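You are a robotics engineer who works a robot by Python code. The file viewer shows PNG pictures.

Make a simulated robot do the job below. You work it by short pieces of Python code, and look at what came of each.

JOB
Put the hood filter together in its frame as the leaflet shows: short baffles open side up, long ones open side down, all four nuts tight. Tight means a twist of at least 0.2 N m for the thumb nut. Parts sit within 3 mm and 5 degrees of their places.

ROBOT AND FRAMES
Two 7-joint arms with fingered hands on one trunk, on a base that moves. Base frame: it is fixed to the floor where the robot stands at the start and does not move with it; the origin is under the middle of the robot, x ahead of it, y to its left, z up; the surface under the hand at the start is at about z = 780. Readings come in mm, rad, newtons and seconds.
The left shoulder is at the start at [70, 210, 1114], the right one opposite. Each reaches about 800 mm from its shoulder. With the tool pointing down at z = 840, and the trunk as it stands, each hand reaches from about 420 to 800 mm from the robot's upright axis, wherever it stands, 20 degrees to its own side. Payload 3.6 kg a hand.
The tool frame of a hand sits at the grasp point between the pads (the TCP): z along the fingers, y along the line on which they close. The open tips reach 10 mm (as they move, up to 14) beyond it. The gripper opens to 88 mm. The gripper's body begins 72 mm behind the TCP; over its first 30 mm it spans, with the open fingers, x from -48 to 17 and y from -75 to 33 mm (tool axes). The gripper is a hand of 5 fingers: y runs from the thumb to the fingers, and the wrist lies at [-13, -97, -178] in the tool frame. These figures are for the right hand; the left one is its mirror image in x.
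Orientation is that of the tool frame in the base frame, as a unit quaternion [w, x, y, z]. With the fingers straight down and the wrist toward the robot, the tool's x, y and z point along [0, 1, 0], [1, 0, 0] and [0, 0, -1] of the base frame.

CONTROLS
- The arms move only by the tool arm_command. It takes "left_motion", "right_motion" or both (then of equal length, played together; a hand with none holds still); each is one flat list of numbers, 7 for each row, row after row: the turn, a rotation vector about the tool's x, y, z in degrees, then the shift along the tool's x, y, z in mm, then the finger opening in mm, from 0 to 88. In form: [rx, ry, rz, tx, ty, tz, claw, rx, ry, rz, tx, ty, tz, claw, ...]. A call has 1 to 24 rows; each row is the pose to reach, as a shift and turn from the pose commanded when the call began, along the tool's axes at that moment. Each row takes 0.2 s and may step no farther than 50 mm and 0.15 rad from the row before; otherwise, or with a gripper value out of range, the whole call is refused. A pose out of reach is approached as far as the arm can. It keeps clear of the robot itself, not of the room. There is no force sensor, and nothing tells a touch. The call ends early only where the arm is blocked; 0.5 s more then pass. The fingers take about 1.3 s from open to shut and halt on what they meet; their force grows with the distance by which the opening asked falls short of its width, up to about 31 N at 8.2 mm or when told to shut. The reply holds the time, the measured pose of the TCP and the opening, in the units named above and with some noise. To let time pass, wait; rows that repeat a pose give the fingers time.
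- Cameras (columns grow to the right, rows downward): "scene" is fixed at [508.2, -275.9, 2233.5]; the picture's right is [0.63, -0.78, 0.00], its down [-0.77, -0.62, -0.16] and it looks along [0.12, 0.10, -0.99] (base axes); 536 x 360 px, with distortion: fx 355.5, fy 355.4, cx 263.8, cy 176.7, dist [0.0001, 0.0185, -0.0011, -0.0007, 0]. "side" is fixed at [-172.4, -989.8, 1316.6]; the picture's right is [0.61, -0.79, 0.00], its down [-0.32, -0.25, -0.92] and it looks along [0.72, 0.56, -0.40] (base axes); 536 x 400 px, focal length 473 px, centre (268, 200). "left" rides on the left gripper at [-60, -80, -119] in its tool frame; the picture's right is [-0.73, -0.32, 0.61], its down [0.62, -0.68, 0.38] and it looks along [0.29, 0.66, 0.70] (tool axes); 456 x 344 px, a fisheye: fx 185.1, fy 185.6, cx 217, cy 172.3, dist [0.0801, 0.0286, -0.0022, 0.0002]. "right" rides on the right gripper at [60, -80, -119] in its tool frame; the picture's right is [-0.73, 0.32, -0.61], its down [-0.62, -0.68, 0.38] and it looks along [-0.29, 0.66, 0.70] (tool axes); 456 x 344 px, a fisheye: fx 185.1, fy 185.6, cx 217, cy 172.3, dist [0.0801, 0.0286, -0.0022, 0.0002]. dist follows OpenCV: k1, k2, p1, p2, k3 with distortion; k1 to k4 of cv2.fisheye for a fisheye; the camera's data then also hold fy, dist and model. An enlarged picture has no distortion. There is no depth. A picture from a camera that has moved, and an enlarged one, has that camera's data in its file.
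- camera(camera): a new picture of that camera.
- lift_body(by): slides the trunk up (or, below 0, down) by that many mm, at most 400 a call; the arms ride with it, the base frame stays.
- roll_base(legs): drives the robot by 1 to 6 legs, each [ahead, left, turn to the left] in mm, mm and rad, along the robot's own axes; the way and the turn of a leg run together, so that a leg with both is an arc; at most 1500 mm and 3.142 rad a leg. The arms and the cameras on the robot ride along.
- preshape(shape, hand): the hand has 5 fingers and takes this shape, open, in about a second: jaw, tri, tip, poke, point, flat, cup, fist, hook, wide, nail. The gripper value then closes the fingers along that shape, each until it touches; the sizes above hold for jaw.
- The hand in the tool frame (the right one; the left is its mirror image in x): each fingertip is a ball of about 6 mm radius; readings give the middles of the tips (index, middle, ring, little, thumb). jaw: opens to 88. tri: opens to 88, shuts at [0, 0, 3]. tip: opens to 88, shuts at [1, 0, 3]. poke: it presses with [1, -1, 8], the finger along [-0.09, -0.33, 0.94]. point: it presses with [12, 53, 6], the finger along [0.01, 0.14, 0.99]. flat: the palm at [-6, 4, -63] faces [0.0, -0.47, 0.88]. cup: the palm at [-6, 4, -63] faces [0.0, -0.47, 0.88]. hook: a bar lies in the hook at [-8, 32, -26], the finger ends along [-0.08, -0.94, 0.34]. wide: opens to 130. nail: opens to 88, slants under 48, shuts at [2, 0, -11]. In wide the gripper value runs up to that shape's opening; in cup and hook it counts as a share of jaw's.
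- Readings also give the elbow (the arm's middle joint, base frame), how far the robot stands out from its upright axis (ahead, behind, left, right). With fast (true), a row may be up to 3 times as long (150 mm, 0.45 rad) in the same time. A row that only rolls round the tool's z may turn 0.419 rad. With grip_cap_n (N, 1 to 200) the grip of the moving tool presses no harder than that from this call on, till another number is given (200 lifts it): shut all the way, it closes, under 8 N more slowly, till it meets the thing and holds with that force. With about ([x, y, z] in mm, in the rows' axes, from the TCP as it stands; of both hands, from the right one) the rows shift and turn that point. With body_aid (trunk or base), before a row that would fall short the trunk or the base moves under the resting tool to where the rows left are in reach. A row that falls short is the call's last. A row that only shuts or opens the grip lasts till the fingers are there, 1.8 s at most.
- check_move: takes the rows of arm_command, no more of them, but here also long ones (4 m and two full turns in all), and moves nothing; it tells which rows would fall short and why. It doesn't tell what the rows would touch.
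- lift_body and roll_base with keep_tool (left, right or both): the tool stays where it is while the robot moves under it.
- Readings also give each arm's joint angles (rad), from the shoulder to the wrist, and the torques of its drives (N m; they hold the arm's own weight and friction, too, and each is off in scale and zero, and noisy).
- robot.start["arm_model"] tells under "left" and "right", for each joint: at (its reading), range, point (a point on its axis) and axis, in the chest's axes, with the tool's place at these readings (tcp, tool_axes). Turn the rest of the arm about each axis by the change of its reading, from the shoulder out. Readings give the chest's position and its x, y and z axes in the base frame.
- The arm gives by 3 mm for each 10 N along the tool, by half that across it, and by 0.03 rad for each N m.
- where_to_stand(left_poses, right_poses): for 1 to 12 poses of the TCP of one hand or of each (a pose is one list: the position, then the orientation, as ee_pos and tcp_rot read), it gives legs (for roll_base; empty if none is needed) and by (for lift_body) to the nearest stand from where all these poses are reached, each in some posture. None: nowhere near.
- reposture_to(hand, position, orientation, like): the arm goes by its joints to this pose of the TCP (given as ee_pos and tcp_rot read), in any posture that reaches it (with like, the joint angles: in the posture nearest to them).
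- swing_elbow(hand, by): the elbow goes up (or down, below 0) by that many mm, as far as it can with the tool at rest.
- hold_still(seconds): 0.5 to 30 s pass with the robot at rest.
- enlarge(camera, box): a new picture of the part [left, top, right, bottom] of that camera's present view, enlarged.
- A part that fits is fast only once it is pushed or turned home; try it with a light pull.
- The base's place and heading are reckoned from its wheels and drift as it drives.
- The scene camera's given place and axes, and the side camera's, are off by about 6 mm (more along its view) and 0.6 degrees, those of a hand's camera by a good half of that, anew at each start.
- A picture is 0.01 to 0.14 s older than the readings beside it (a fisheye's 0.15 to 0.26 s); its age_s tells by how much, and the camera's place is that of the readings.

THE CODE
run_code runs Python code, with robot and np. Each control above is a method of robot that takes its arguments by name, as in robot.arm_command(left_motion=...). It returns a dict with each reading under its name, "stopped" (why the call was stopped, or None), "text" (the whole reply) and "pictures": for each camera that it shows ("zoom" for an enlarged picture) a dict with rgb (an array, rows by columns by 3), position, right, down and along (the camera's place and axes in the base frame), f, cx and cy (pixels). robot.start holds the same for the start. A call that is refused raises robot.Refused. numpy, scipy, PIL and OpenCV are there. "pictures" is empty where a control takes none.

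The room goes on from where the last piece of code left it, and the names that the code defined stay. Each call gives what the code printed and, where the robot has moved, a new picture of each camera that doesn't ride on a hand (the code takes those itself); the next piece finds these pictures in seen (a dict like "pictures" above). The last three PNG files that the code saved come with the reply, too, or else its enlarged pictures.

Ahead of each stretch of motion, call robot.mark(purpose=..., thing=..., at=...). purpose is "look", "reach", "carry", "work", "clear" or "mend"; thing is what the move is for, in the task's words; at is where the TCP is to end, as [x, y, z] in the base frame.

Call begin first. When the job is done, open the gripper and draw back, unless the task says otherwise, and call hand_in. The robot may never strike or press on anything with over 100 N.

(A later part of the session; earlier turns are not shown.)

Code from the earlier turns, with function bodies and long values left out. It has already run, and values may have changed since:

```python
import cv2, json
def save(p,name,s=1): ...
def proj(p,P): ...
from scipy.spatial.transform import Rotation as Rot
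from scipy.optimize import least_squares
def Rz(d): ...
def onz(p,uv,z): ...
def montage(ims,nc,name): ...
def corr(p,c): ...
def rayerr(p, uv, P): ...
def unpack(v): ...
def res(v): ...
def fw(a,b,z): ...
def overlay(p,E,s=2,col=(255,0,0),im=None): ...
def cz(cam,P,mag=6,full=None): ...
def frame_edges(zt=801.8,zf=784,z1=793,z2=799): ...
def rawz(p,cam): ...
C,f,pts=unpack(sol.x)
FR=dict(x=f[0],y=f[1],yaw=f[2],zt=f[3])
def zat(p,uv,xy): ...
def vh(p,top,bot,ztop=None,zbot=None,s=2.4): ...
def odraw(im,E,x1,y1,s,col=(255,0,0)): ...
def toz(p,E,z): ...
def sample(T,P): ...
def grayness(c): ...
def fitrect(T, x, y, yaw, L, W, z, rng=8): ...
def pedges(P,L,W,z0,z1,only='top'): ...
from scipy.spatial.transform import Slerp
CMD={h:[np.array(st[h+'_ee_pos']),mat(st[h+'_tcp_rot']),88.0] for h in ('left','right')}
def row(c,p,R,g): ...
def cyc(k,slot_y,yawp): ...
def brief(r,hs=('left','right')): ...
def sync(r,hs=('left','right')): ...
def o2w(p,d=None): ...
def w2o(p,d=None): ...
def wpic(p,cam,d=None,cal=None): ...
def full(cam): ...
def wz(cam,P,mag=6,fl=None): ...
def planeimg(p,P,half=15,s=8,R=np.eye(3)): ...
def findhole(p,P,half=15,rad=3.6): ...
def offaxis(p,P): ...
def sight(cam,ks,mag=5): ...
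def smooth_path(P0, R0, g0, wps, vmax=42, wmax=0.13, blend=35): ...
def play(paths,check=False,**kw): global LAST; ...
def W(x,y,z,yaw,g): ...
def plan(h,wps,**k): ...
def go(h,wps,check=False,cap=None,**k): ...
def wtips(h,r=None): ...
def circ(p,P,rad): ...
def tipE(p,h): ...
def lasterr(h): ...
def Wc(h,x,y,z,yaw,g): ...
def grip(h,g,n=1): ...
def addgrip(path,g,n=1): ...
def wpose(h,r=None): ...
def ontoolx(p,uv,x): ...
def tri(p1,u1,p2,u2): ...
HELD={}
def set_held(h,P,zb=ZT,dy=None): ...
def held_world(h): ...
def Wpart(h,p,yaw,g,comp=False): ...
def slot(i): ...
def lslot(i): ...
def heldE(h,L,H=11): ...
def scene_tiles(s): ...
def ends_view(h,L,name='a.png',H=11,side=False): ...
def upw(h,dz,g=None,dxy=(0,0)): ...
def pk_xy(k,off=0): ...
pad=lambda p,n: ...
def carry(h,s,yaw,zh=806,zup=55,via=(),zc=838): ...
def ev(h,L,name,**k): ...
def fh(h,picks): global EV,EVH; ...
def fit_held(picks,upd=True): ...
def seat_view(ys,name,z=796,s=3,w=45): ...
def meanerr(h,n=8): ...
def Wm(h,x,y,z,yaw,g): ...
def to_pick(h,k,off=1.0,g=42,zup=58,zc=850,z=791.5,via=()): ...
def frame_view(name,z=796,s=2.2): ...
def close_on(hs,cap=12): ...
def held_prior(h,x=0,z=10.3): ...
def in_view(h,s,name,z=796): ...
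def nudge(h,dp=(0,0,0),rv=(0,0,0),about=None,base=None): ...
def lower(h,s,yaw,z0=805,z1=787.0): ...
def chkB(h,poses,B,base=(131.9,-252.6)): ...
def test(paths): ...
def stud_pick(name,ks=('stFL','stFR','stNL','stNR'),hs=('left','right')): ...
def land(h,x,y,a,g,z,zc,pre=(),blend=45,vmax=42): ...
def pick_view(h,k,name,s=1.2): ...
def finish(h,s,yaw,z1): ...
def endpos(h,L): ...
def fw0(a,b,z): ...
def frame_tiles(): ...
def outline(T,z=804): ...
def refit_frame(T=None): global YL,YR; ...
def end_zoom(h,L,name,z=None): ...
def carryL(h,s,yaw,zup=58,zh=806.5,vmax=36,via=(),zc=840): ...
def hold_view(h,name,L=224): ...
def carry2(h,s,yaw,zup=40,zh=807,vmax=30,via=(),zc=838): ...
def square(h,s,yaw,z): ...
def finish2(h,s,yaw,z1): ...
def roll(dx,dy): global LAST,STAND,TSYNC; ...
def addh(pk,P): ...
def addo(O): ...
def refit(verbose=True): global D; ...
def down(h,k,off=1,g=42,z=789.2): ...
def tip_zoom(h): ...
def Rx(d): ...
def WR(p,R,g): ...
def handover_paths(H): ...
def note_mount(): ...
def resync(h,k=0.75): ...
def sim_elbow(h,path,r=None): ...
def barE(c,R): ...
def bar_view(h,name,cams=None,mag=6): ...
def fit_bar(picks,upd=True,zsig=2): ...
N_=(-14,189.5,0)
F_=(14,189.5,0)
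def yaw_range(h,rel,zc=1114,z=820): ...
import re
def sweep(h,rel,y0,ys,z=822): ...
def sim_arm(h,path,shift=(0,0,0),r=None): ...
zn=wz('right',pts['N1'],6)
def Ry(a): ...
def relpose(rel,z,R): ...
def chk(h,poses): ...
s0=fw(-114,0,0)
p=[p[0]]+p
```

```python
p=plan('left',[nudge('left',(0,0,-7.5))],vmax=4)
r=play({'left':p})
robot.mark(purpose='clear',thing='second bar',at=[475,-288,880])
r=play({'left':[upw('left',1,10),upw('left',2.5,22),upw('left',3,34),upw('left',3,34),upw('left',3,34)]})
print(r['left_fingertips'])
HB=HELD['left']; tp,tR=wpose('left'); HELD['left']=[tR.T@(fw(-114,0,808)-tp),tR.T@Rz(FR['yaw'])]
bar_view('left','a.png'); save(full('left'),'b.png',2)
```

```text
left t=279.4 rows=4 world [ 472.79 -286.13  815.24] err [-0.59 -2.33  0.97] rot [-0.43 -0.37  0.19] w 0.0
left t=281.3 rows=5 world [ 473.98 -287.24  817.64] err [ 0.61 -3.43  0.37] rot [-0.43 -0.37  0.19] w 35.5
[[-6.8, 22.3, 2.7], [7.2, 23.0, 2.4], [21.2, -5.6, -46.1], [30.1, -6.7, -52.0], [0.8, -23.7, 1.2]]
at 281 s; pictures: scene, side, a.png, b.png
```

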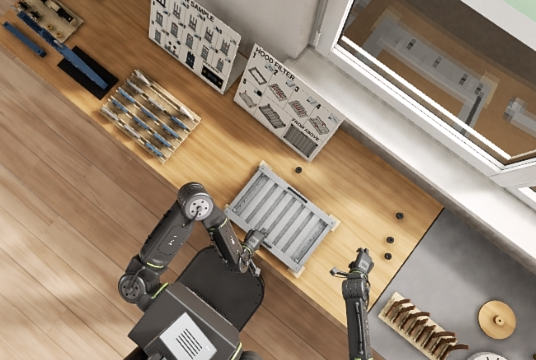

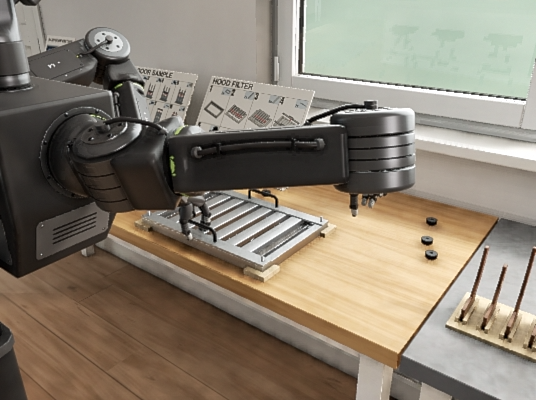

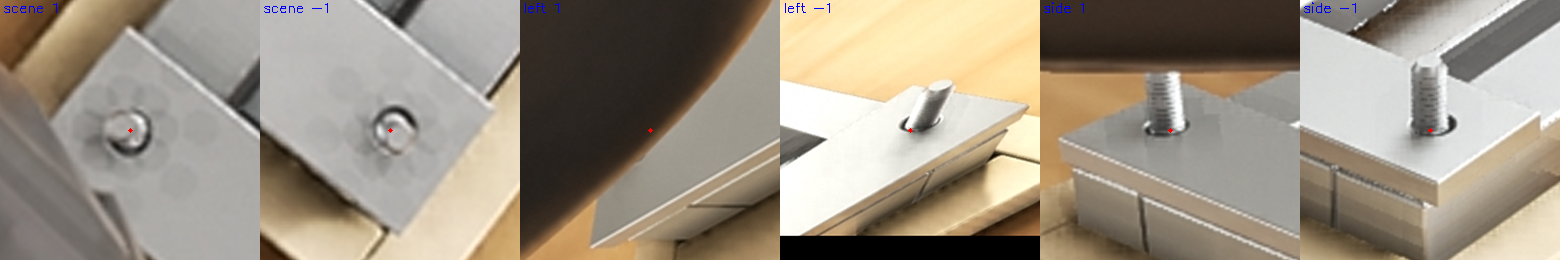

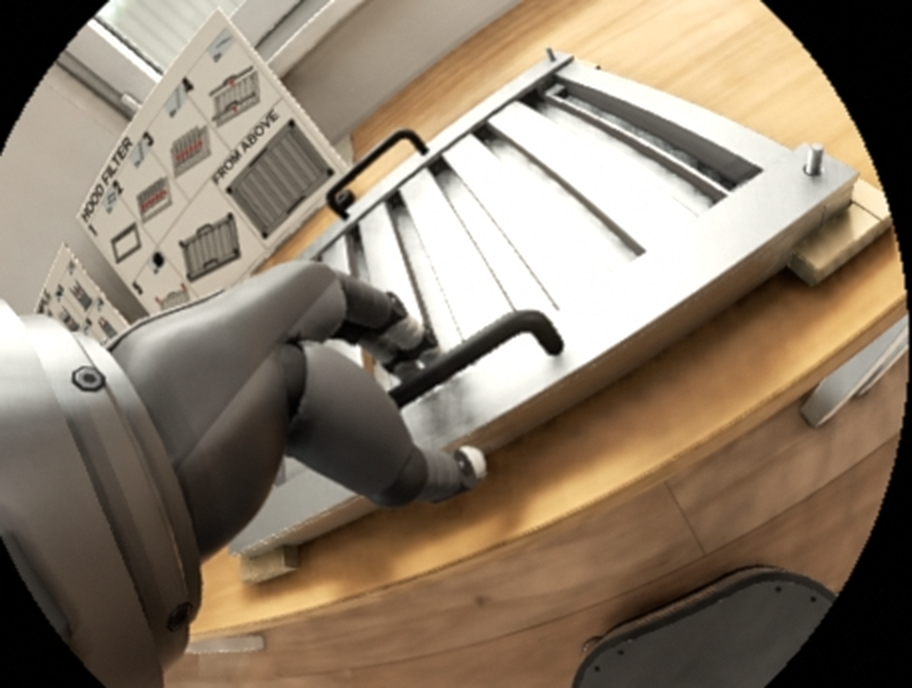

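```python
s=full('scene'); ims=[]
for k in ('N1','N2','N3','N4'):
    z=wz('scene',pts[k],6,s); Q,sc,im=findhole(z,pts[k],half=18); print(k,Q-pts[k],sc); ims.append(im)
montage(ims,4,'a.png')
z=wz('scene',[830,-200,800],4,s); save(z,'b.png',2); ZL=z
sd=full('side'); z=wz('side',pts['stNR']-[0,0,6],6,sd); uv=proj(z,pts['stNR']-[0,0,6]); u,v=np.round(uv).astype(int)
save(z['rgb'][v-40:v+40,u-40:u+40],'c.png',8)
```

```text
N1 [ 0.12 -0.03  0.  ] 1.7296288763987469
N2 [-0.02 -0.04  0.  ] 2.0076490964845637
N3 [-0.01 -0.02  0.  ] 1.940054621631355
N4 [-0.14 -0.21  0.  ] 1.831285954950579
at 281 s; pictures: a.png, b.png, c.png
```

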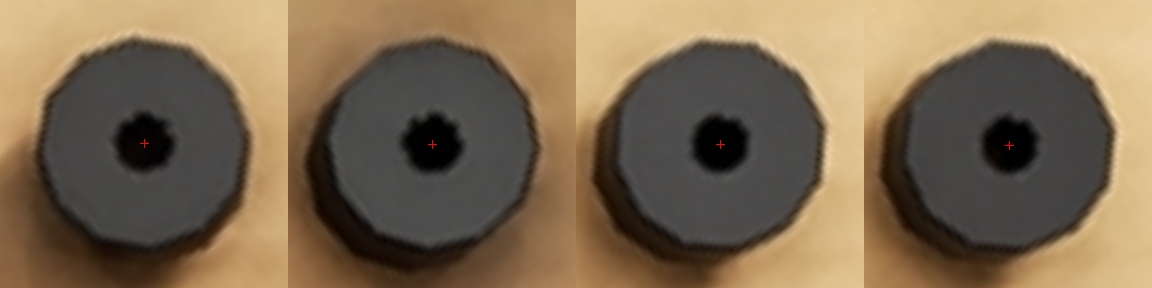

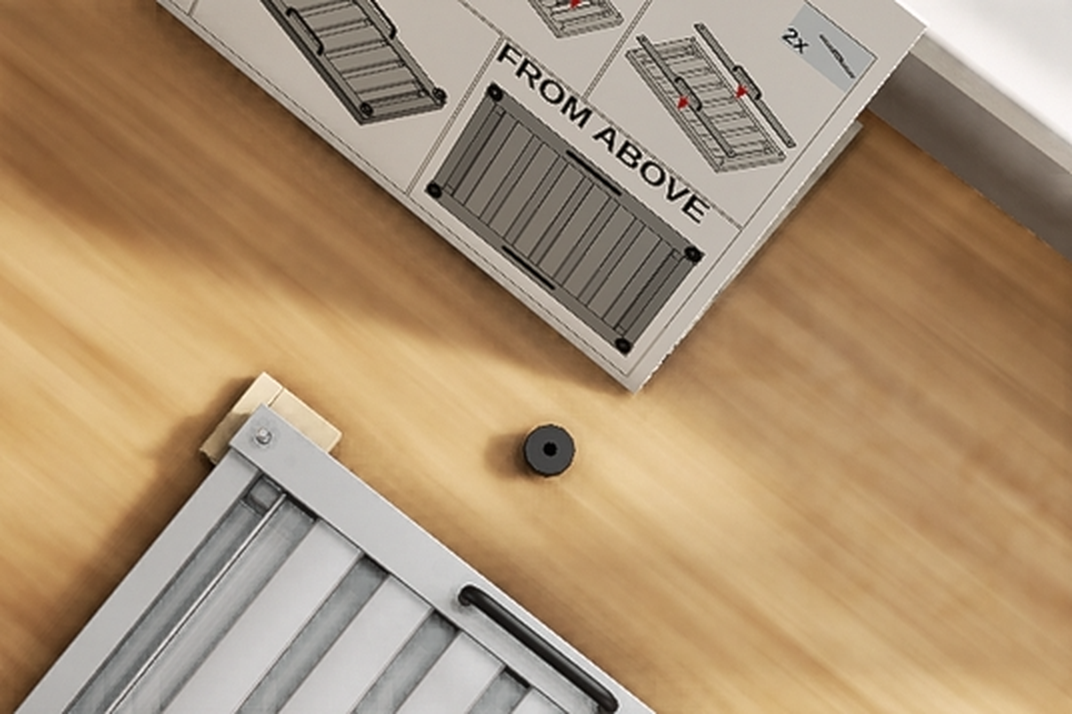

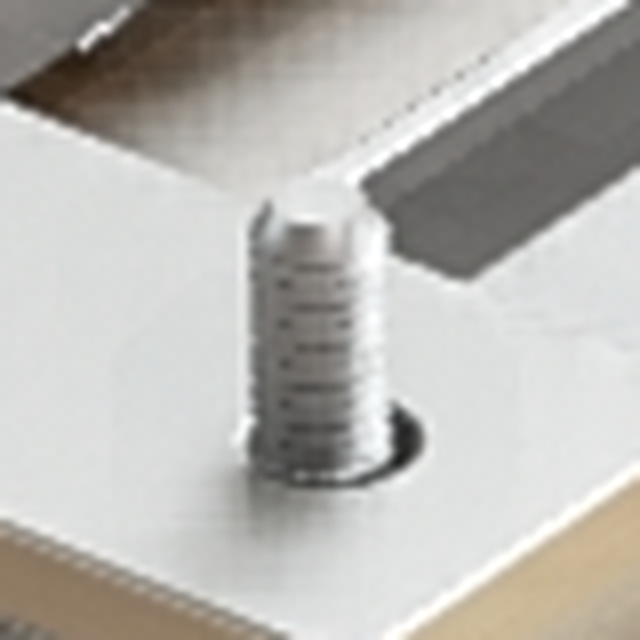

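```python
print('leaflet corner',onz(ZL,(635/2,392/2),783))
pl=plan('left',[upw('left',62),W(740,-240,885,-10,40),W(797.1,-229.5,845,-10,40),W(797.1,-229.5,799,-10,40)],blend=40,vmax=40)
pr=plan('right',[W(735,-705,860,21,40),W(746.4,-722.5,835,21,40),W(746.4,-722.5,799,21,40)],blend=30,vmax=22)
print(len(pl),len(pr)); 
pr=[tuple(CMD['right'])]*(len(pl)-len(pr))+pr
print([np.round(o2w(w[0])) for w in pl]); print(test({'left':pl,'right':pr}))
robot.mark(purpose='reach',thing='thumb nuts (one for each hand)',at=[797,-232,794])
r=play({'left':pl,'right':pr}); brief(r)
def nut_zoom(h,P,mag=5):
    ph=wz(h,P,mag); return ph
ims=[]
for h,k in(('left','N1'),('right','N4')):
    ph=wz(h,pts[k],5); ims.append(overlay(ph,tipE(ph,h)+circ(ph,pts[k],1),1.4)); print(h,wpose(h)[0]-pts[k])
montage(ims,2,'a.png')
```

```text
leaflet corner [ 851.78 -247.68  783.  ]
13 12
[array([ 473., -284.,  835.]), array([ 475., -284.,  869.]), array([ 504., -279.,  880.]), array([ 542., -272.,  881.]), array([ 581., -266.,  882.]), array([ 620., -260.,  882.]), array([ 659., -253.,  883.]), array([ 697., -247.,  884.]), array([ 735., -241.,  883.]), array([ 769., -235.,  865.]), array([ 794., -230.,  840.]), array([ 797., -230.,  813.]), array([ 797., -230.,  799.])]
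['every row is in reach']
left t=285.3 rows=13 world [ 798.71 -232.18  801.44] err [ 1.63 -2.67  2.44] rot [ 0.13 -0.34  0.13] w 39.9
right t=285.3 rows=13 world [ 745.79 -724.81  799.94] err [-0.59 -2.31  0.94] rot [-0.12  0.22 -0.44] w 41.0
t 285.3 stopped None base [82.2, -290.9, 0.028] chest [90.4, -291.9, 1110.6]
  left [802.5, -224.1, 801.0] ypr [-9.33 -0.31  0.19] w 39.9 q [1.492, 0.08, -2.023, 0.71, 1.463, -0.641, 0.665] elb [455.4, -73.4, 1073.7]
  right [754.2, -717.2, 799.5] ypr [21.09  0.25 -0.04] w 41.0 q [1.365, 0.826, -1.709, 0.682, 2.142, -0.744, -0.737] elb [391.5, -697.7, 1061.2]
left [ 1.57 -0.34  6.01]
right [-0.74 -0.1   4.51]
at 285 s; pictures: scene, side, a.png
```

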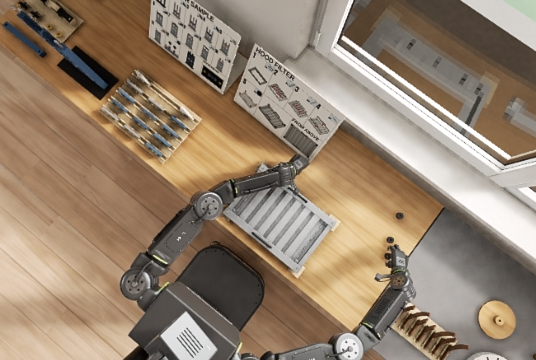

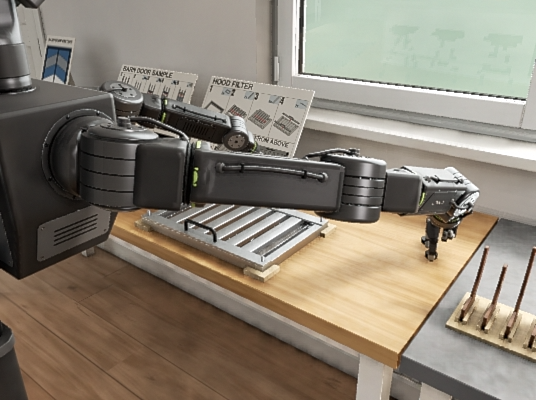

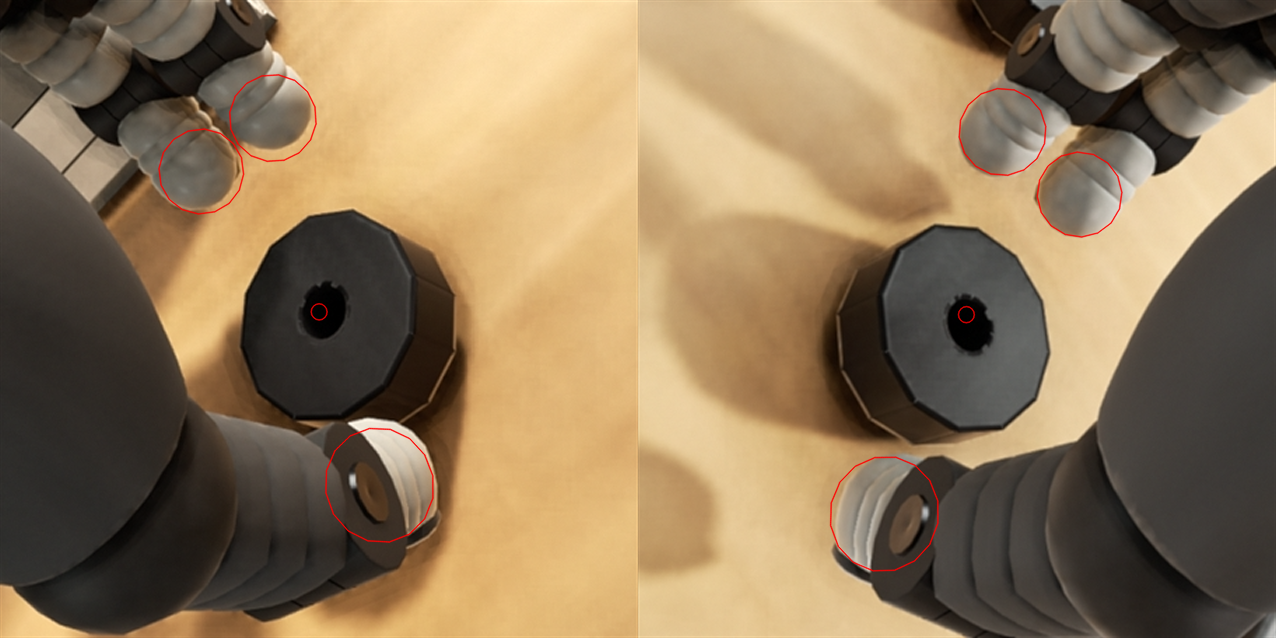

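```python
a=nudge('left',(-0.7,0,-7.0)); b=nudge('right',(0.5,-0.3,-5.7))
r=play({'left':[nudge('left',(-0.5,0,-4.5)),a,a,(a[0],a[1],0)],'right':[nudge('right',(0.3,-0.2,-3.7)),b,b,(b[0],b[1],0)]},grip_cap_n=20)
print(r['left_fingertips'],r['right_fingertips'])
ims=[]
for h,k in(('left','N1'),('right','N4')):
    ph=wz(h,pts[k],5); ims.append(overlay(ph,tipE(ph,h)+circ(ph,pts[k],1),1.4)); print(h,wpose(h)[0]-pts[k])
montage(ims,2,'a.png')
```

```text
left t=287.5 rows=4 world [ 798.5  -232.48  793.44] err [ 2.13 -2.97  1.44] rot [ 0.13 -0.34  0.13] w 20.1
right t=287.5 rows=4 world [ 745.27 -727.3   792.94] err [-1.59 -4.51 -0.36] rot [-0.06  0.32 -0.44] w 18.8
[[-6.7, 15.8, 3.2], [7.8, 13.7, 3.1], [20.6, -5.7, -49.2], [30.5, -7.0, -54.1], [-0.1, -15.0, 1.7]] [[5.9, 12.5, 3.0], [-6.7, 15.4, 2.3], [-21.1, -5.5, -48.9], [-30.0, -7.6, -53.8], [-0.3, -16.2, 2.3]]
left [ 1.37 -0.64 -1.99]
right [-1.26 -2.59 -2.49]
at 288 s; pictures: scene, side, a.png
```

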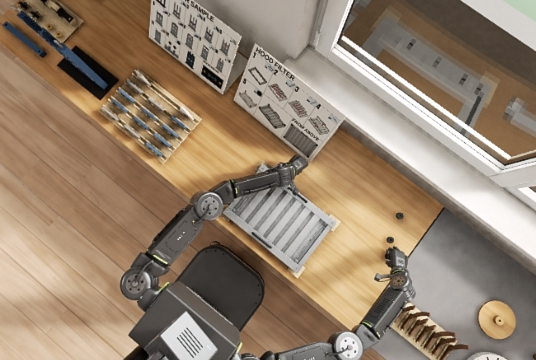

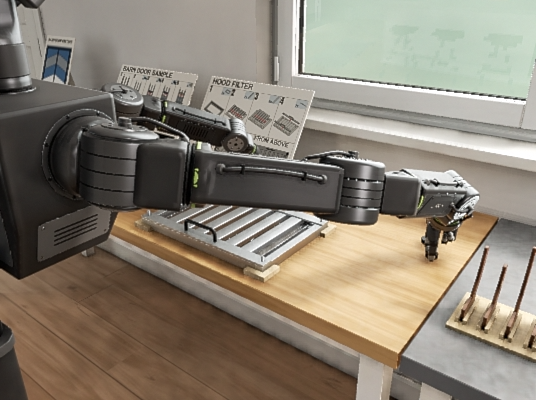

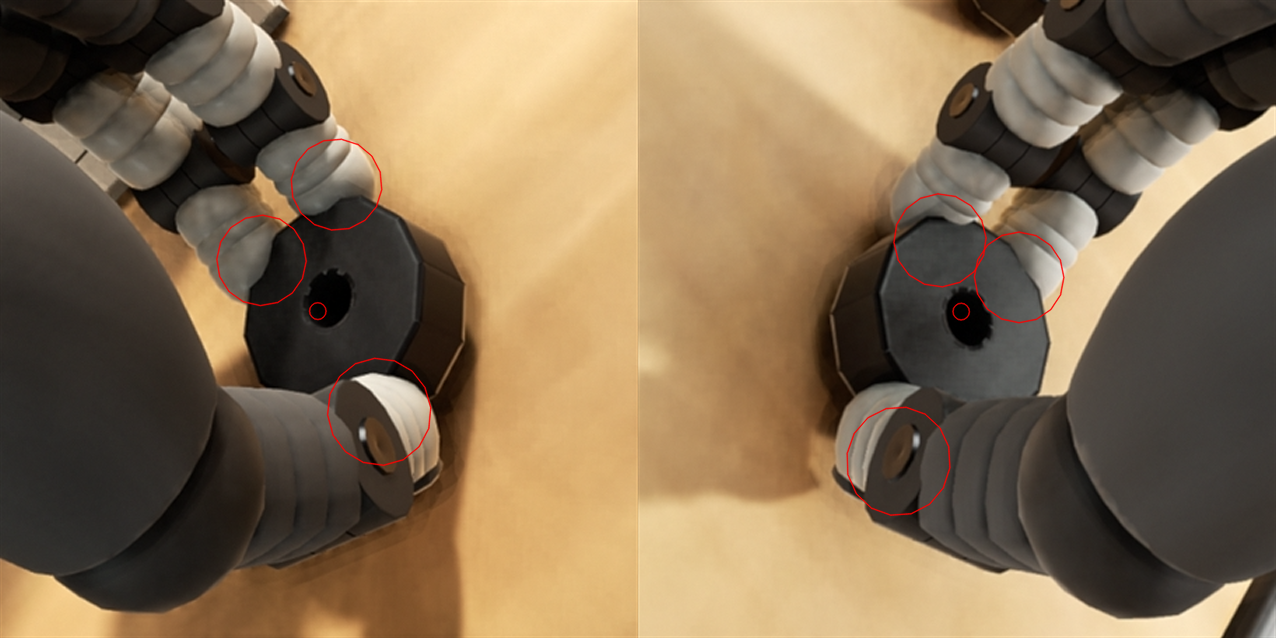

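```python
def sweep2(h,st,y0,ys,z=822):
    P=pts[st]; rows=row(CMD[h],*W(P[0],P[1],z+60,(y0)/2,30))+row(CMD[h],*W(P[0],P[1],z+30,y0,30))+row(CMD[h],*W(P[0],P[1],z,y0,30))
    for y in ys: rows+=row(CMD[h],*W(P[0],P[1],z,y,30))
    t=robot.check_move(**{h+'_motion':[float(v) for v in rows]})['text'].split('\n')[0]
    m=re.search(r'row (\d+)',t)
    if 'short' not in t: return 'all ok'
    i=int(m.group(1)); return f"fails at {([y0,y0,y0]+list(ys))[i-1]} ({i}) "+t[t.find('('):][:110]
print('R up',sweep2('right','stNR',120,range(130,200,5)))
print('R dn',sweep2('right','stNR',150,[120,90,60,30,0,-20]+list(range(-40,-110,-5))))
print('L up',sweep2('left','stNL',20,range(30,110,5)))
print('L dn',sweep2('left','stNL',45,[15,-15,-45,-75,-105]+list(range(-130,-200,-5))))
```

```text
R up all ok
R dn fails at -80 (18) (row 18: joint 6, 7 at its end (1 is at the shoulder); short by 2.0 mm and 0.105 rad; another posture of the a
L up fails at 20 (1) (row 1: joint 4 at its end (1 is at the shoulder); short by 4.0 mm and 0.0 rad; another posture of the arm rea
L dn fails at -195 (22) (row 22: joint 6, 7 at its end (1 is at the shoulder); short by 2.0 mm and 1.588 rad; another posture of the a
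at 288 s; pictures: scene, side
```

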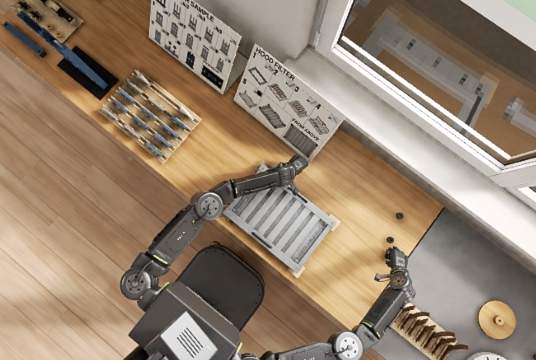

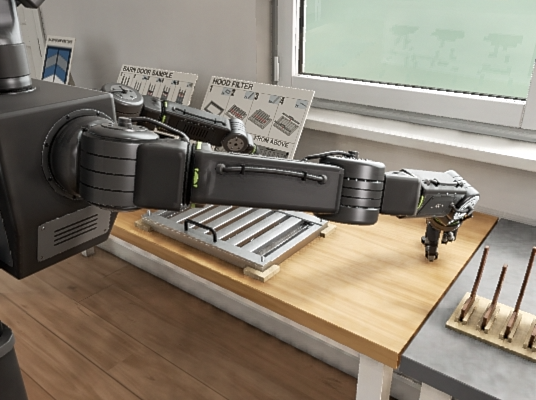

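```python
NL=pts['stNL']; NR=pts['stNR']
pl=plan('left',[upw('left',50),W(700,-190,872,10,0),W(560,-135,862,45,0),W(NL[0]-1,NL[1]+2.5,846,55,0)],blend=35,vmax=30)
pr=plan('right',[upw('right',45),W(660,-640,865,70,0),W(540,-520,858,135,0),W(NR[0]+1,NR[1]+2.5,846,155,0)],blend=35,vmax=42,wmax=0.14)
print(len(pl),len(pr))
def retime(p,n,h):
    st=tuple(CMD[h]); P=[st]+p; u=np.linspace(0,len(p),n+1)[1:]; X=np.array([w[0] for w in P]); G=[w[2] for w in P]; k=np.arange(len(P))
    S=Slerp(k,Rot.from_matrix(np.array([w[1] for w in P])))(np.clip(u,0,len(p))).as_matrix()
    return [(np.array([np.interp(t,k,X[:,j]) for j in range(3)]),S[i],float(np.interp(t,k,G))) for i,t in enumerate(u)]
n=max(len(pl),len(pr)); pl=retime(pl,n,'left'); pr=retime(pr,n,'right')
print(n,test({'left':pl,'right':pr}))
for (e,w,ok,q),(e2,w2,ok2,q2) in list(zip(sim_arm('left',pl),sim_arm('right',pr)))[::3]: print(np.round(e),np.round(w),ok,np.round(e2),np.round(w2),ok2,np.round(q2,1))
```

```text
15 20
20 ['every row is in reach']
[ 458.  -70. 1073.] [ 707. -193.  980.] True [ 394. -699. 1064.] [ 670. -762.  989.] True [ 1.4  0.8 -1.7  0.7  2.1 -0.8 -0.7]
[ 457.  -37. 1119.] [ 687. -192. 1025.] True [ 371. -726. 1083.] [ 657. -757. 1025.] True [ 1.5  0.9 -1.7  0.9  2.1 -0.9 -0.9]
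[ 444.    5. 1164.] [ 626. -189. 1043.] True [ 360. -736. 1086.] [ 648. -739. 1038.] True [ 1.5  1.  -1.6  1.1  2.2 -1.1 -1.2]
[ 431.   30. 1184.] [ 567. -190. 1047.] True [ 358. -738. 1087.] [ 645. -704. 1041.] True [ 1.5  1.  -1.6  1.2  2.2 -1.3 -1.4]
[ 423.   44. 1191.] [ 515. -191. 1042.] True [ 363. -734. 1086.] [ 640. -651. 1038.] True [ 1.5  1.  -1.6  1.3  2.2 -1.4 -1.6]
[ 417.   42. 1211.] [ 465. -187. 1035.] True [ 380. -719. 1118.] [ 627. -585. 1036.] True [ 1.7  0.9 -1.9  1.5  2.3 -1.4 -1.8]
[ 416.   34. 1224.] [ 421. -181. 1025.] True [ 396. -702. 1123.] [ 587. -503. 1025.] True [ 1.7  0.8 -2.   1.7  2.2 -1.4 -1.9]
at 288 s; pictures: scene, side
```

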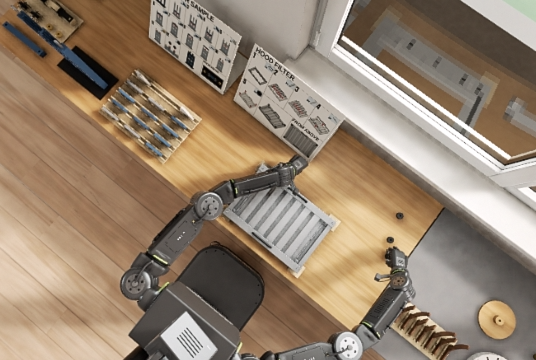

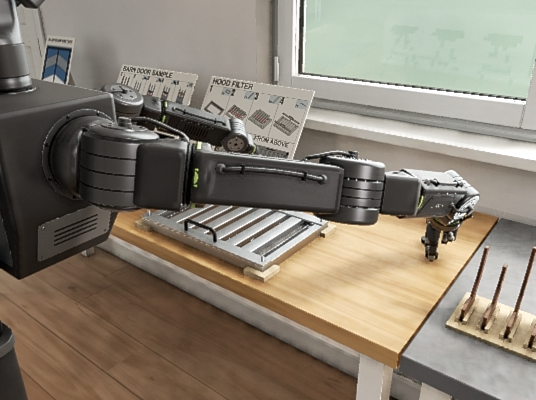

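```python
robot.mark(purpose='carry',thing='thumb nuts to the near studs',at=[479,-114,832])
r=play({'left':pl,'right':pr}); brief(r)
print(r['left_fingertips'],r['right_fingertips'])
ST={'left':'stNL','right':'stNR'}
def nut_view(hs=('left','right'),name='a.png',mag=5,s=1.6,dz=-8):
    global NV; NV={}; ims=[]
    for i,h in enumerate(hs):
        tp,tR=wpose(h); ph=wz(h,tp+[0,0,dz],mag); NV[h]=(ph,i,s)
        ims.append(overlay(ph,circ(ph,pts[ST[h]],0.4),s))
    montage(ims,len(hs),name)
nut_view()
```

```text
left t=292.9 rows=20 world [ 477.89 -114.97  847.04] err [ 0.4  -3.2   1.04] rot [-0.21 -0.29  0.02] w 16.5
right t=292.9 rows=20 world [ 480.76 -470.52  845.64] err [ 0.24 -2.75 -0.36] rot [ 0.35  0.09 -0.6 ] w 15.8
t 292.9 stopped None base [82.2, -290.9, 0.028] chest [89.9, -291.9, 1108.1]
  left [480.6, -109.9, 846.6] ypr [55.56  0.01 -0.36] w 16.5 q [2.14, 0.314, -2.494, 2.321, 1.265, -1.302, 2.859] elb [409.9, 5.5, 1250.9]
  right [486.8, -465.4, 845.2] ypr [154.93  -0.23  -0.28] w 15.8 q [1.792, 0.789, -2.145, 1.768, 2.309, -1.332, -1.99] elb [400.0, -692.8, 1144.6]
[[-8.0, 14.8, 3.1], [5.7, 13.2, 3.0], [20.8, -4.1, -54.8], [30.4, -4.8, -58.9], [0.3, -16.2, 1.1]] [[6.2, 10.0, 3.3], [-8.3, 14.3, 2.5], [-21.5, -3.4, -55.0], [-31.0, -5.5, -58.6], [0.7, -14.8, 1.7]]
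at 293 s; pictures: scene, side, a.png
```

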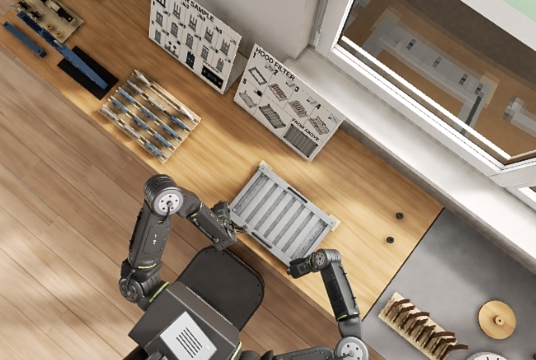

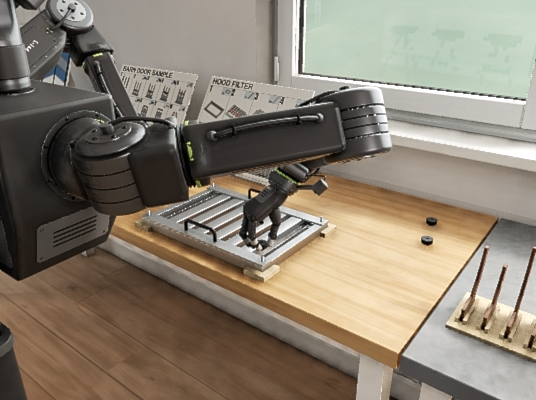

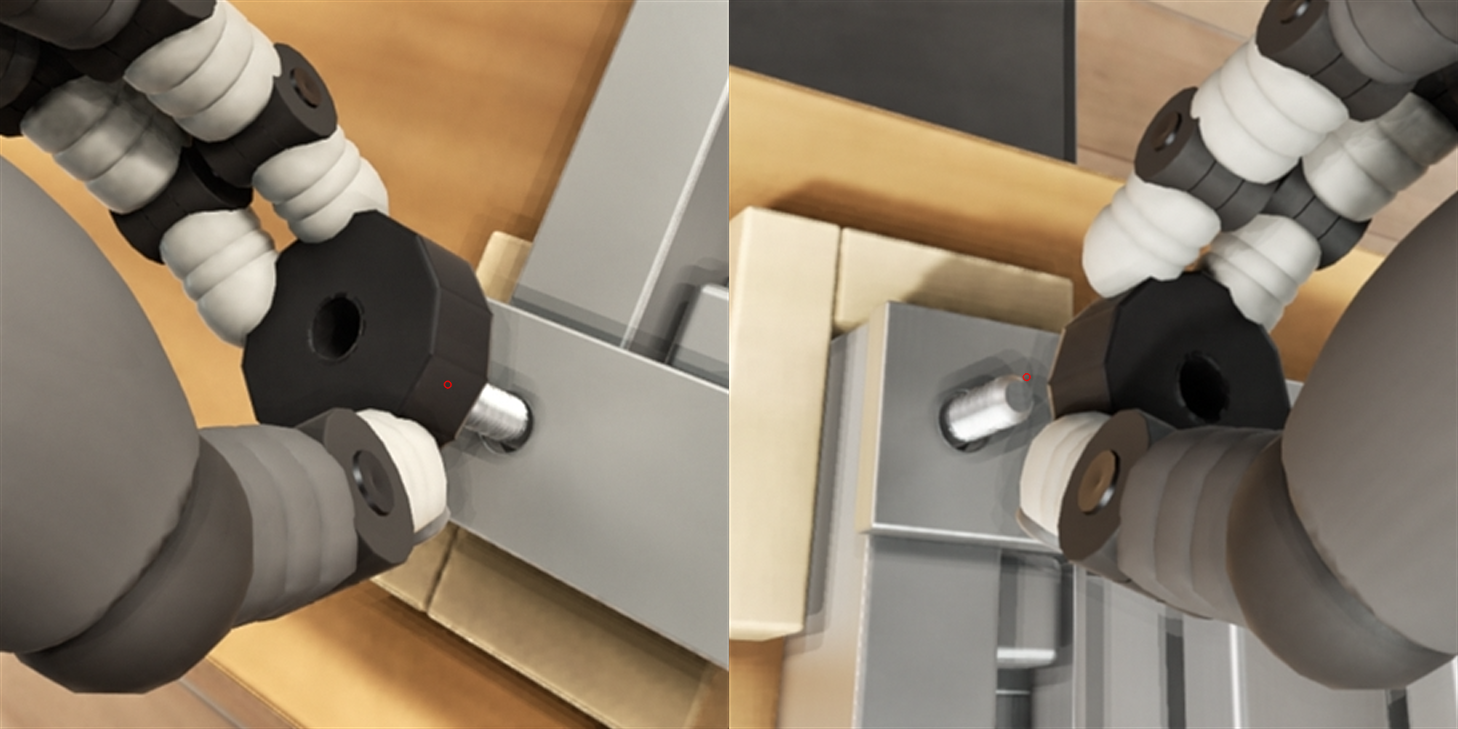

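```python
def gam(im,g=0.5): return (255*(im/255.)**g).astype(np.uint8)
def crop(p,P,half_mm,size=520,g=0.55):
    uv=proj(p,P); d=np.linalg.norm(P-p['position']); hp=half_mm*p['f']/d; sc=size/(2*hp); u0,v0=uv-hp
    im=cv2.warpAffine(p['rgb'],np.array([[sc,0,-u0*sc],[0,sc,-v0*sc]]),(size,size),flags=cv2.INTER_CUBIC)
    return gam(im,g),(p,u0,v0,sc)
def nut_views(items,name='a.png',size=520,nc=3,half=24,g=0.55):
    global NV; NV=dict(size=size,nc=nc,v=[]); ims=[]
    for cam,h in items:
        tp,tR=wpose(h); P=tp+[0,0,-7]; p=wz(cam,P,6); im,m=crop(p,P,half,size,g); cv2.putText(im,cam+' '+h,(3,14),0,.5,(255,0,0),1); ims.append(im); NV['v'].append(m+(h,))
    montage(ims,nc,name)
nut_views([('left','left'),('right','right'),('side','right'),('side','left'),('scene','left'),('scene','right')])
```

```text
at 293 s; pictures: a.png
```

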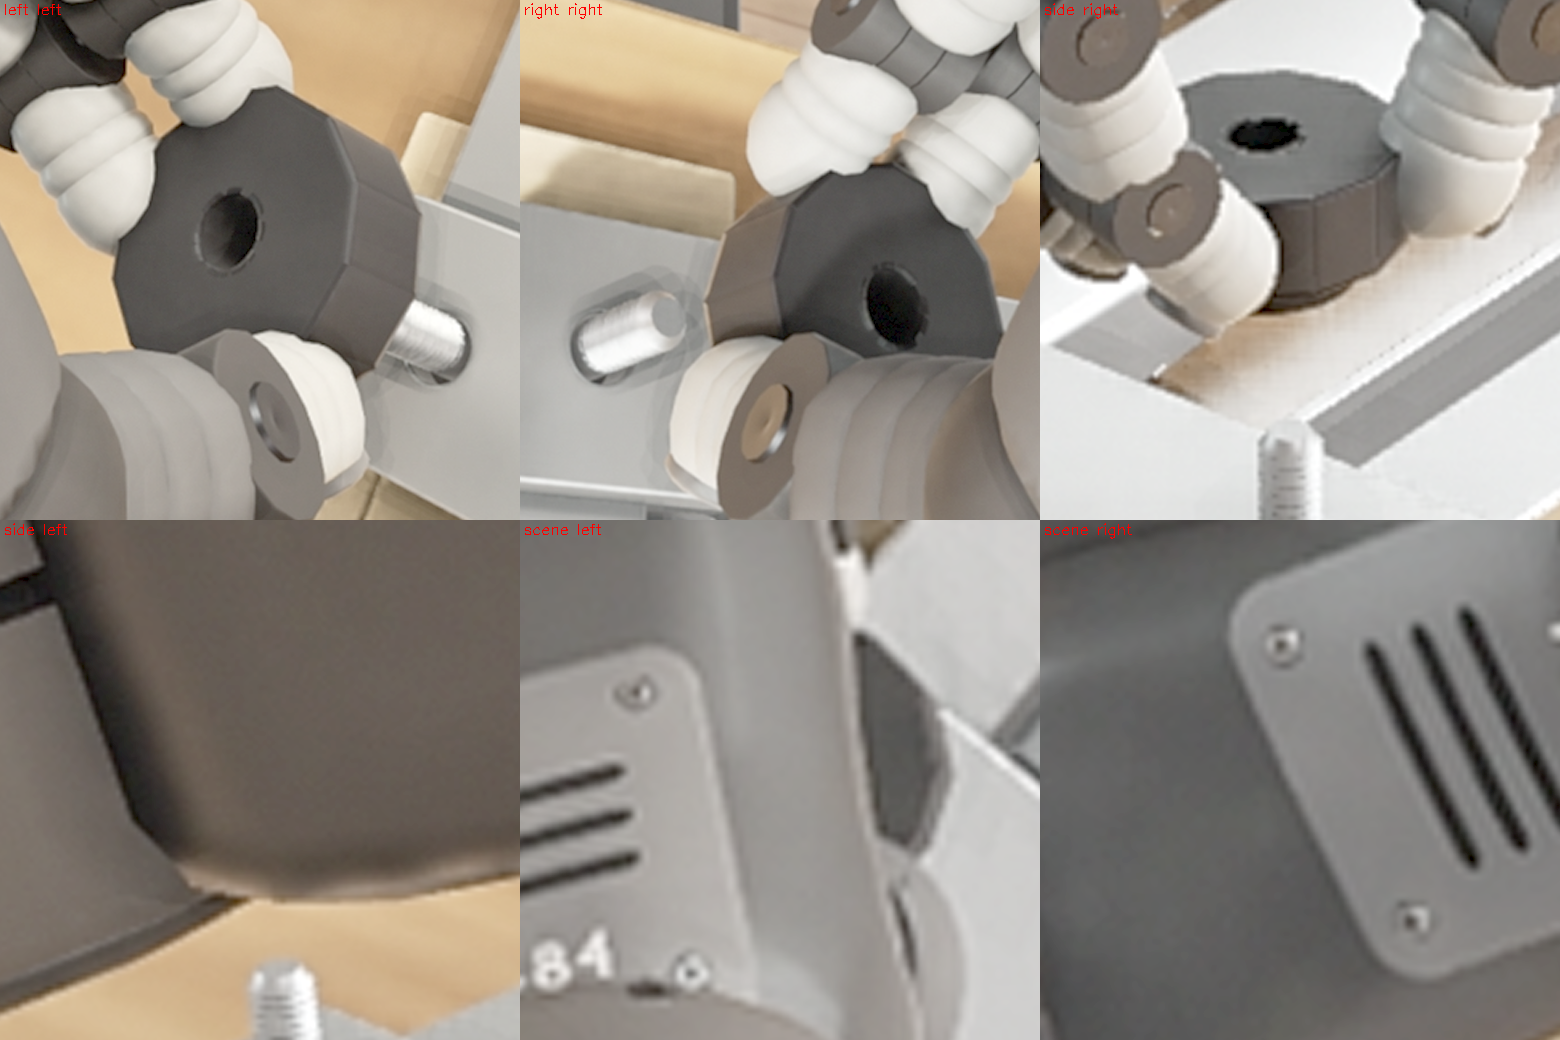

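```python
def bvpt(X,Y,z):
    p,u0,v0,sc,e=BV[1][int(X//260)]; return onz(p,(u0+(X%260)/sc,v0+Y/sc),z)
pts['hNL']=bvpt(128.5,131,808); pts['hNR']=bvpt(395,129.5,808)
print('holes',pts['hNL'],pts['hNR'],'stud tops',bvpt(122,127.5,821),bvpt(397,136,821),pts['stNL'],pts['stNR'])
NR_=13.3; NH_=9.3
def nv(X,Y):
    S=NV['size']; p,u0,v0,sc,h=NV['v'][int(Y//S)*NV['nc']+int(X//S)]; return p,np.array([u0+(X%S)/sc,v0+(Y%S)/sc]),h
def nutk(k,R_=None,H_=None):
    R_=R_ or NR_; H_=H_ or NH_
    if k=='h': return np.zeros(3)
    i,lv=k; a=np.radians(-30*i); return np.array([R_*np.cos(a),R_*np.sin(a),-0.3 if lv==0 else -H_])
def nutE(c,R):
    E=[]
    for i in range(12):
        E+=[(c+R@nutk((i,0)),c+R@nutk((i+1,0)))]
    k=[c+R@[3.5*np.cos(t),3.5*np.sin(t),0] for t in np.linspace(0,2*np.pi,13)]; E+=list(zip(k[:-1],k[1:]))
    return E+[(c,c+R@[0,0,-13.7])]
def fit_nut(h,nut,fix,free_dims=False,upd=True,zs=3):
    # nut: (X,Y,key) ; key 'h' or (index clockwise from above, level) ; each view may have its own index origin
    tp,tR=wpose(h); ob=[nv(X,Y)[:2]+(k,) for X,Y,k in nut]; fx=[nv(X,Y)[:2]+(pts[k] if isinstance(k,str) else np.array(k),) for X,Y,k in fix]
    cams=sorted({o[0]['cam'] for o in ob}); c0=tp+[0,0,2]
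    def un(v,offs):
        c=c0+v[:3]; R=Rot.from_rotvec([v[3],v[4],0]).as_matrix()@Rz(np.degrees(v[5])); return c,R
    def cc(p,v): i=cams.index(p['cam']); return corr(p,v[8+6*i:14+6*i])
    def er(v,offs):
        c,R=un(v,offs); out=[]
        for p,uv,k in ob:
            kk=k if k=='h' else (k[0]+offs[p['cam']],k[1]); out.append(rayerr(cc(p,v),uv,c+R@nutk(kk,NR_+v[6],NH_+v[7])))
        return out+[rayerr(cc(p,v),uv,P) for p,uv,P in fx]
    def rs(v,offs):
        pr=[v[:3]/np.array([6,6,zs]),v[3:5]/.3,v[6:8]/(np.array([.5,1]) if free_dims else np.array([.03,.1]))]
        for i,cn in enumerate(cams): pr.append(v[8+6*i:14+6*i]/(np.array([.003]*3+[1.2]*3) if cn==h else np.array([1e-5]*3+[.15 if cn=='scene' else 1.]*3)))
        return np.concatenate([e/.15 for e in er(v,offs)]+pr)
    # start yaw of each view from its first vertex
    a0={}
    for p,uv,k in ob:
        if k!='h' and k[1]==0: d=onz(p,uv,c0[2])-np.mean([onz(q,w,c0[2]) for q,w,kk in ob if kk=='h' and q['cam']==p['cam']] or [c0],0); a0.setdefault(p['cam'],[]).append(np.exp(1j*(np.arctan2(d[1],d[0])+np.radians(30*k[0]))))
    a0={k:np.angle(np.mean(v)) for k,v in a0.items()}; ref=a0[h] if h in a0 else list(a0.values())[0]
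    offs={k:int(np.round((ref-a)/np.radians(30))) for k,a in a0.items()}
    v=np.zeros(8+6*len(cams)); v[5]=ref
    s=least_squares(rs,v,args=(offs,),loss='soft_l1',x_scale='jac'); v=s.x; c,R=un(v,offs)
    cov=np.linalg.inv(s.jac.T@s.jac); sd=np.sqrt(np.diag(cov))
    print(h,'res',np.round([np.linalg.norm(e) for e in er(v,offs)],1),'dims',np.round([NR_+v[6],NH_+v[7]],2))
    b=c+R@[0,0,-13.7]
    print('  top',c,'sd',sd[:3],'tilt(deg, rotvec xy)',np.degrees(v[3:5]),'sd',np.degrees(sd[3:5]),'yaw',round(np.degrees(v[5]),1),'\n  bottom - stud top',b-pts[ST[h]],'cam',{cn:np.round(v[11+6*i:14+6*i],1) for i,cn in enumerate(cams)})
    print('  in tool',tR.T@(c-tp),'axis',tR.T@R[:,2])
    if upd: HELD[h]=[tR.T@(b-tp),tR.T@R]
    return c,R
cR=fit_nut('right',[(896,304,'h'),(775,270,(0,0)),(791,205,(1,0)),(835,171,(2,0)),(890,165,(3,0)),(985,268,(5,0)),(1001,333,(6,0)),(707,300,(0,1)),(722,238,(1,1)),
  (1266,134,'h'),(1230,77,(0,0)),(1288,71,(1,0)),(1343,79,(2,0)),(1368,182,(5,0)),(1310,200,(6,0)),(1314,283,(6,1)),(1372,266,(5,1))],
  [(668,314,'stNR'),(603,347,'hNR'),(1290,427,'stNR')],free_dims=True)
```

```text
holes [ 478.23 -114.18  808.  ] [ 480.16 -470.89  808.  ] stud tops [ 478.25 -114.44  821.  ] [ 479.76 -470.08  821.  ] [ 478.52 -114.27  821.  ] [ 479.55 -470.26  821.  ]
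right res [0.1 0.2 0.1 0.3 0.3 0.5 0.1 0.3 0.6 0.1 0.8 0.4 1.1 0.3 0.1 0.5 0.  0.1 0.9 0.2] dims [12.54  9.53]
  top [ 483.84 -464.39  847.86] sd [0.16 0.27 0.22] tilt(deg, rotvec xy) [-1.17 -1.95] sd [0.51 0.65] yaw -92.8 
  bottom - stud top [ 4.76  5.6  13.18] cam {'right': array([ 0.7, -0.9,  4.6]), 'side': array([ 0.3,  0.4, -0.2])}
  in tool [-6.87 -0.12 -2.19] axis [-0.01  0.04 -1.  ]
at 293 s; pictures: none, as the robot has not moved
```

```python
V=np.array([(381,264),(338,270),(302,294),(288,333),(298,373),(332,405),(377,420),(421,411),(452,383),(465,346),(455,307),(424,276)])/1.5
Q=np.array([onz(zn,v,795.2) for v in V]); c=Q.mean(0); print(c,np.linalg.norm(Q-c,axis=1))
nut_views([('right','right'),('side','right')],size=780,nc=2,half=22)
```

```text
[ 796.85 -232.43  795.2 ] [13.28 13.21 13.45 13.3  13.28 13.18 13.58 13.52 13.23 13.41 13.54 13.62]
at 293 s; pictures: a.png
```

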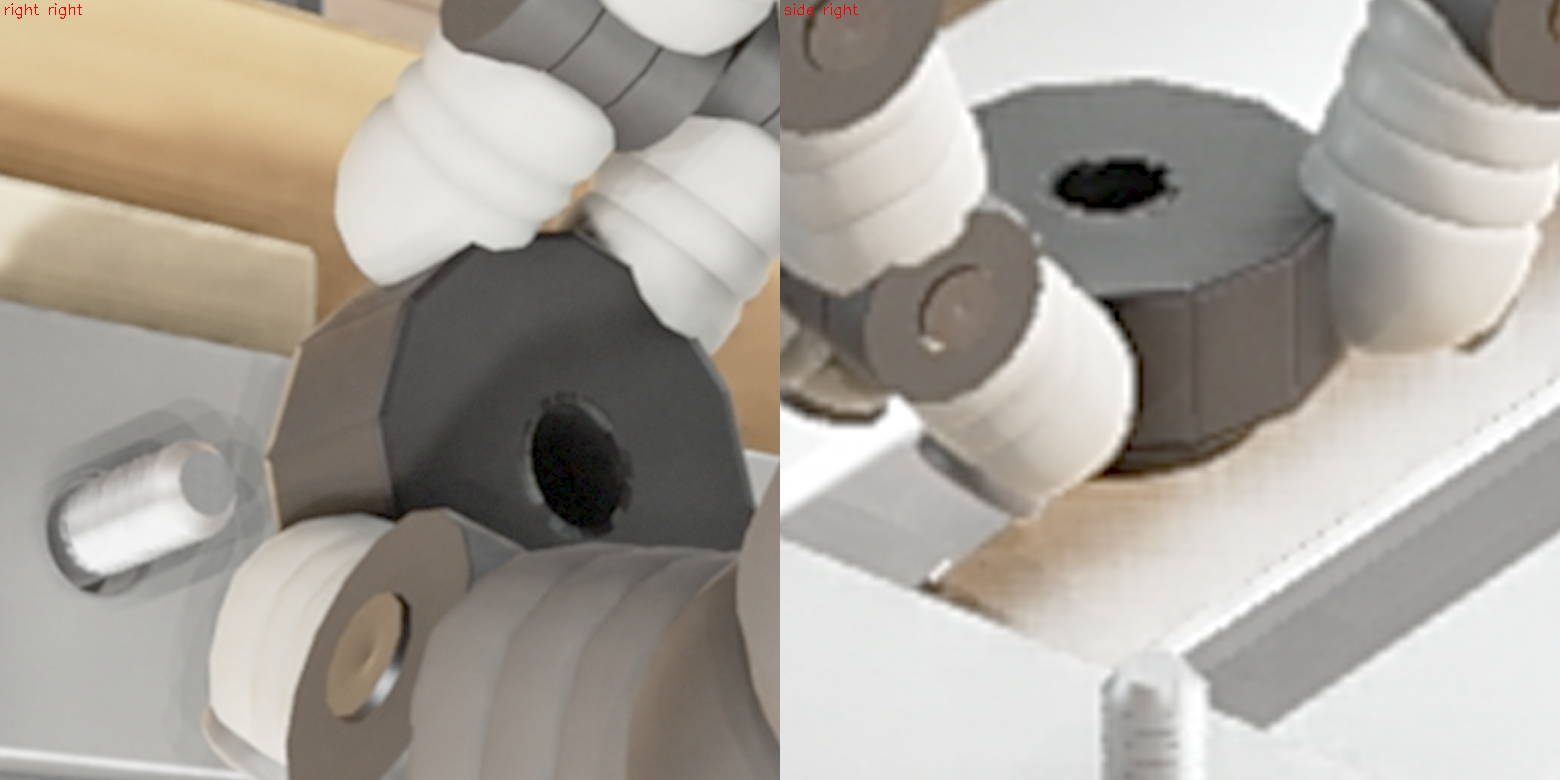

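```python
NR_=13.38; NH_=9.5
cR=fit_nut('right',[(579,468,'h'),(382,415,(0,0)),(411,297,(1,0)),(575,233,(3,0)),(728,385,(5,0)),(268,462,(0,1)),(301,343,(1,1)),
  (1113,185,'h'),(1015,91,(0,0)),(1140,81,(1,0)),(1262,103,(2,0)),(1293,264,(5,0)),(1192,293,(6,0)),(1196,447,(6,1)),(1296,412,(5,1))],
  [(206,479,'stNR'),(100,528,'hNR'),(1152,663,'stNR')],free_dims=False)
```

```text
right res [0.2 0.3 0.2 0.2 0.1 0.2 0.1 0.3 0.6 0.4 0.3 0.3 0.1 0.  0.1 0.5 0.4 0. ] dims [13.39  9.82]
  top [ 483.93 -463.81  847.53] sd [0.18 0.2  0.22] tilt(deg, rotvec xy) [-1.72  0.55] sd [0.49 0.57] yaw -90.9 
  bottom - stud top [ 4.25  6.04 12.83] cam {'right': array([ 0.3, -1.7,  0.4]), 'side': array([0.2, 0.4, 0.2])}
  in tool [-7.43  0.05 -1.85] axis [-0.04  0.01 -1.  ]
at 293 s; pictures: none, as the robot has not moved
```

```python
nut_views([('left','left'),('scene','left')],size=780,nc=2,half=24)
```

```text
at 293 s; pictures: a.png
```

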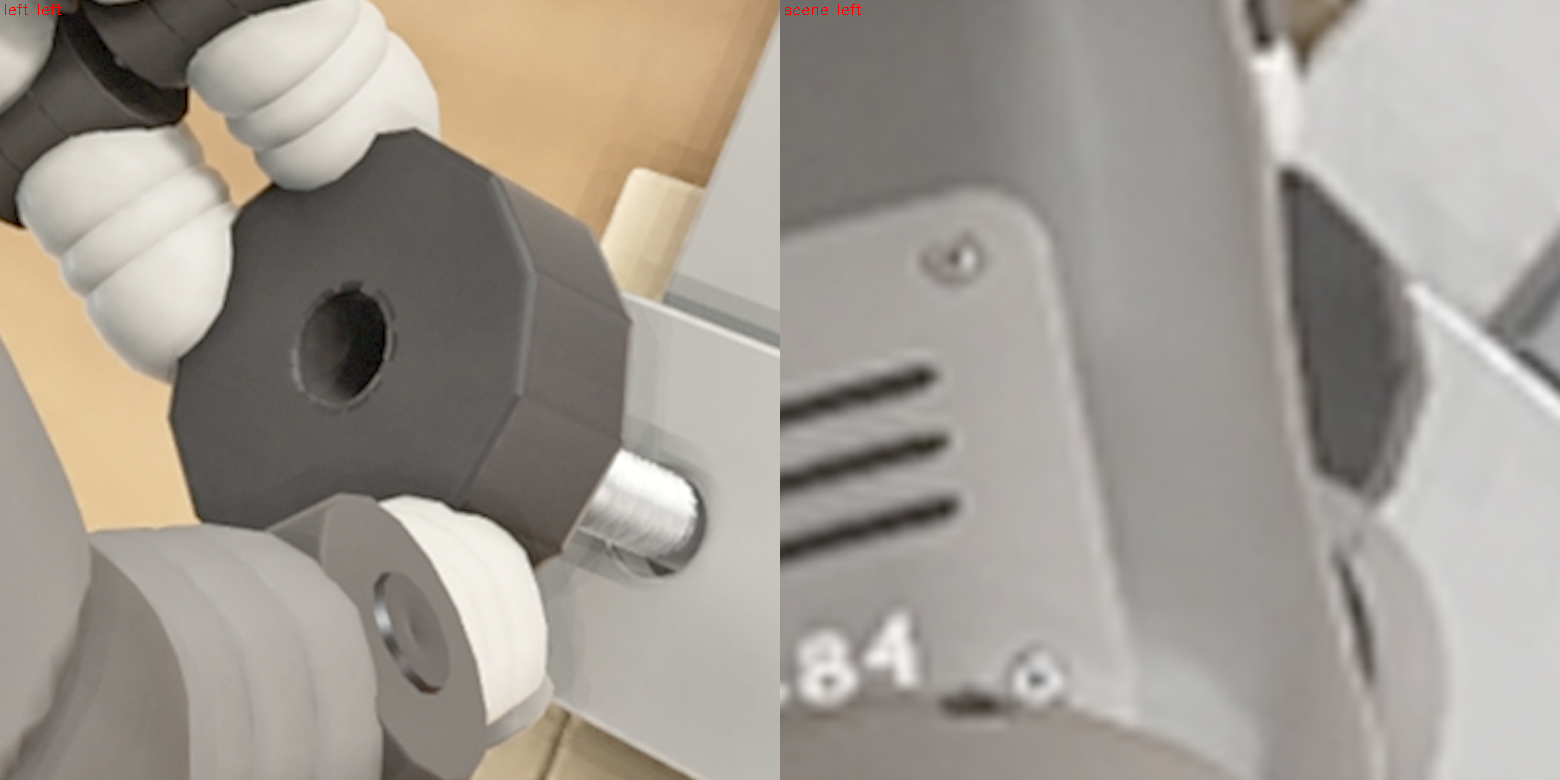

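```python
NH_=9.8
cL=fit_nut('left',[(345,346,'h'),(416,129,(0,0)),(497,177,(1,0)),(533,270,(2,0)),(522,397,(3,0)),(463,503,(4,0)),(168,418,(8,0)),(238,210,(10,0)),(592,227,(1,1)),(631,318,(2,1)),(622,445,(3,1)),(562,552,(4,1)),
  (1302,170,(0,0)),(1387,260,(1,0)),(1408,375,(2,0)),(1372,485,(3,0))],[(660,522,'hNL')])
```

```text
left res [0.3 0.  0.2 0.2 0.1 0.4 0.1 0.3 0.2 0.2 0.2 0.1 0.6 0.1 0.2 0.2 0. ] dims [13.39  9.84]
  top [ 479.92 -116.06  849.88] sd [0.15 0.22 0.55] tilt(deg, rotvec xy) [-3.57 -0.22] sd [0.68 0.6 ] yaw 7.2 
  bottom - stud top [ 1.45 -2.65 15.21] cam {'left': array([-1. , -1. ,  0.9]), 'scene': array([ 0., -0.,  0.])}
  in tool [-2.31  0.27 -2.83] axis [ 0.03  0.05 -1.  ]
at 293 s; pictures: none, as the robot has not moved
```

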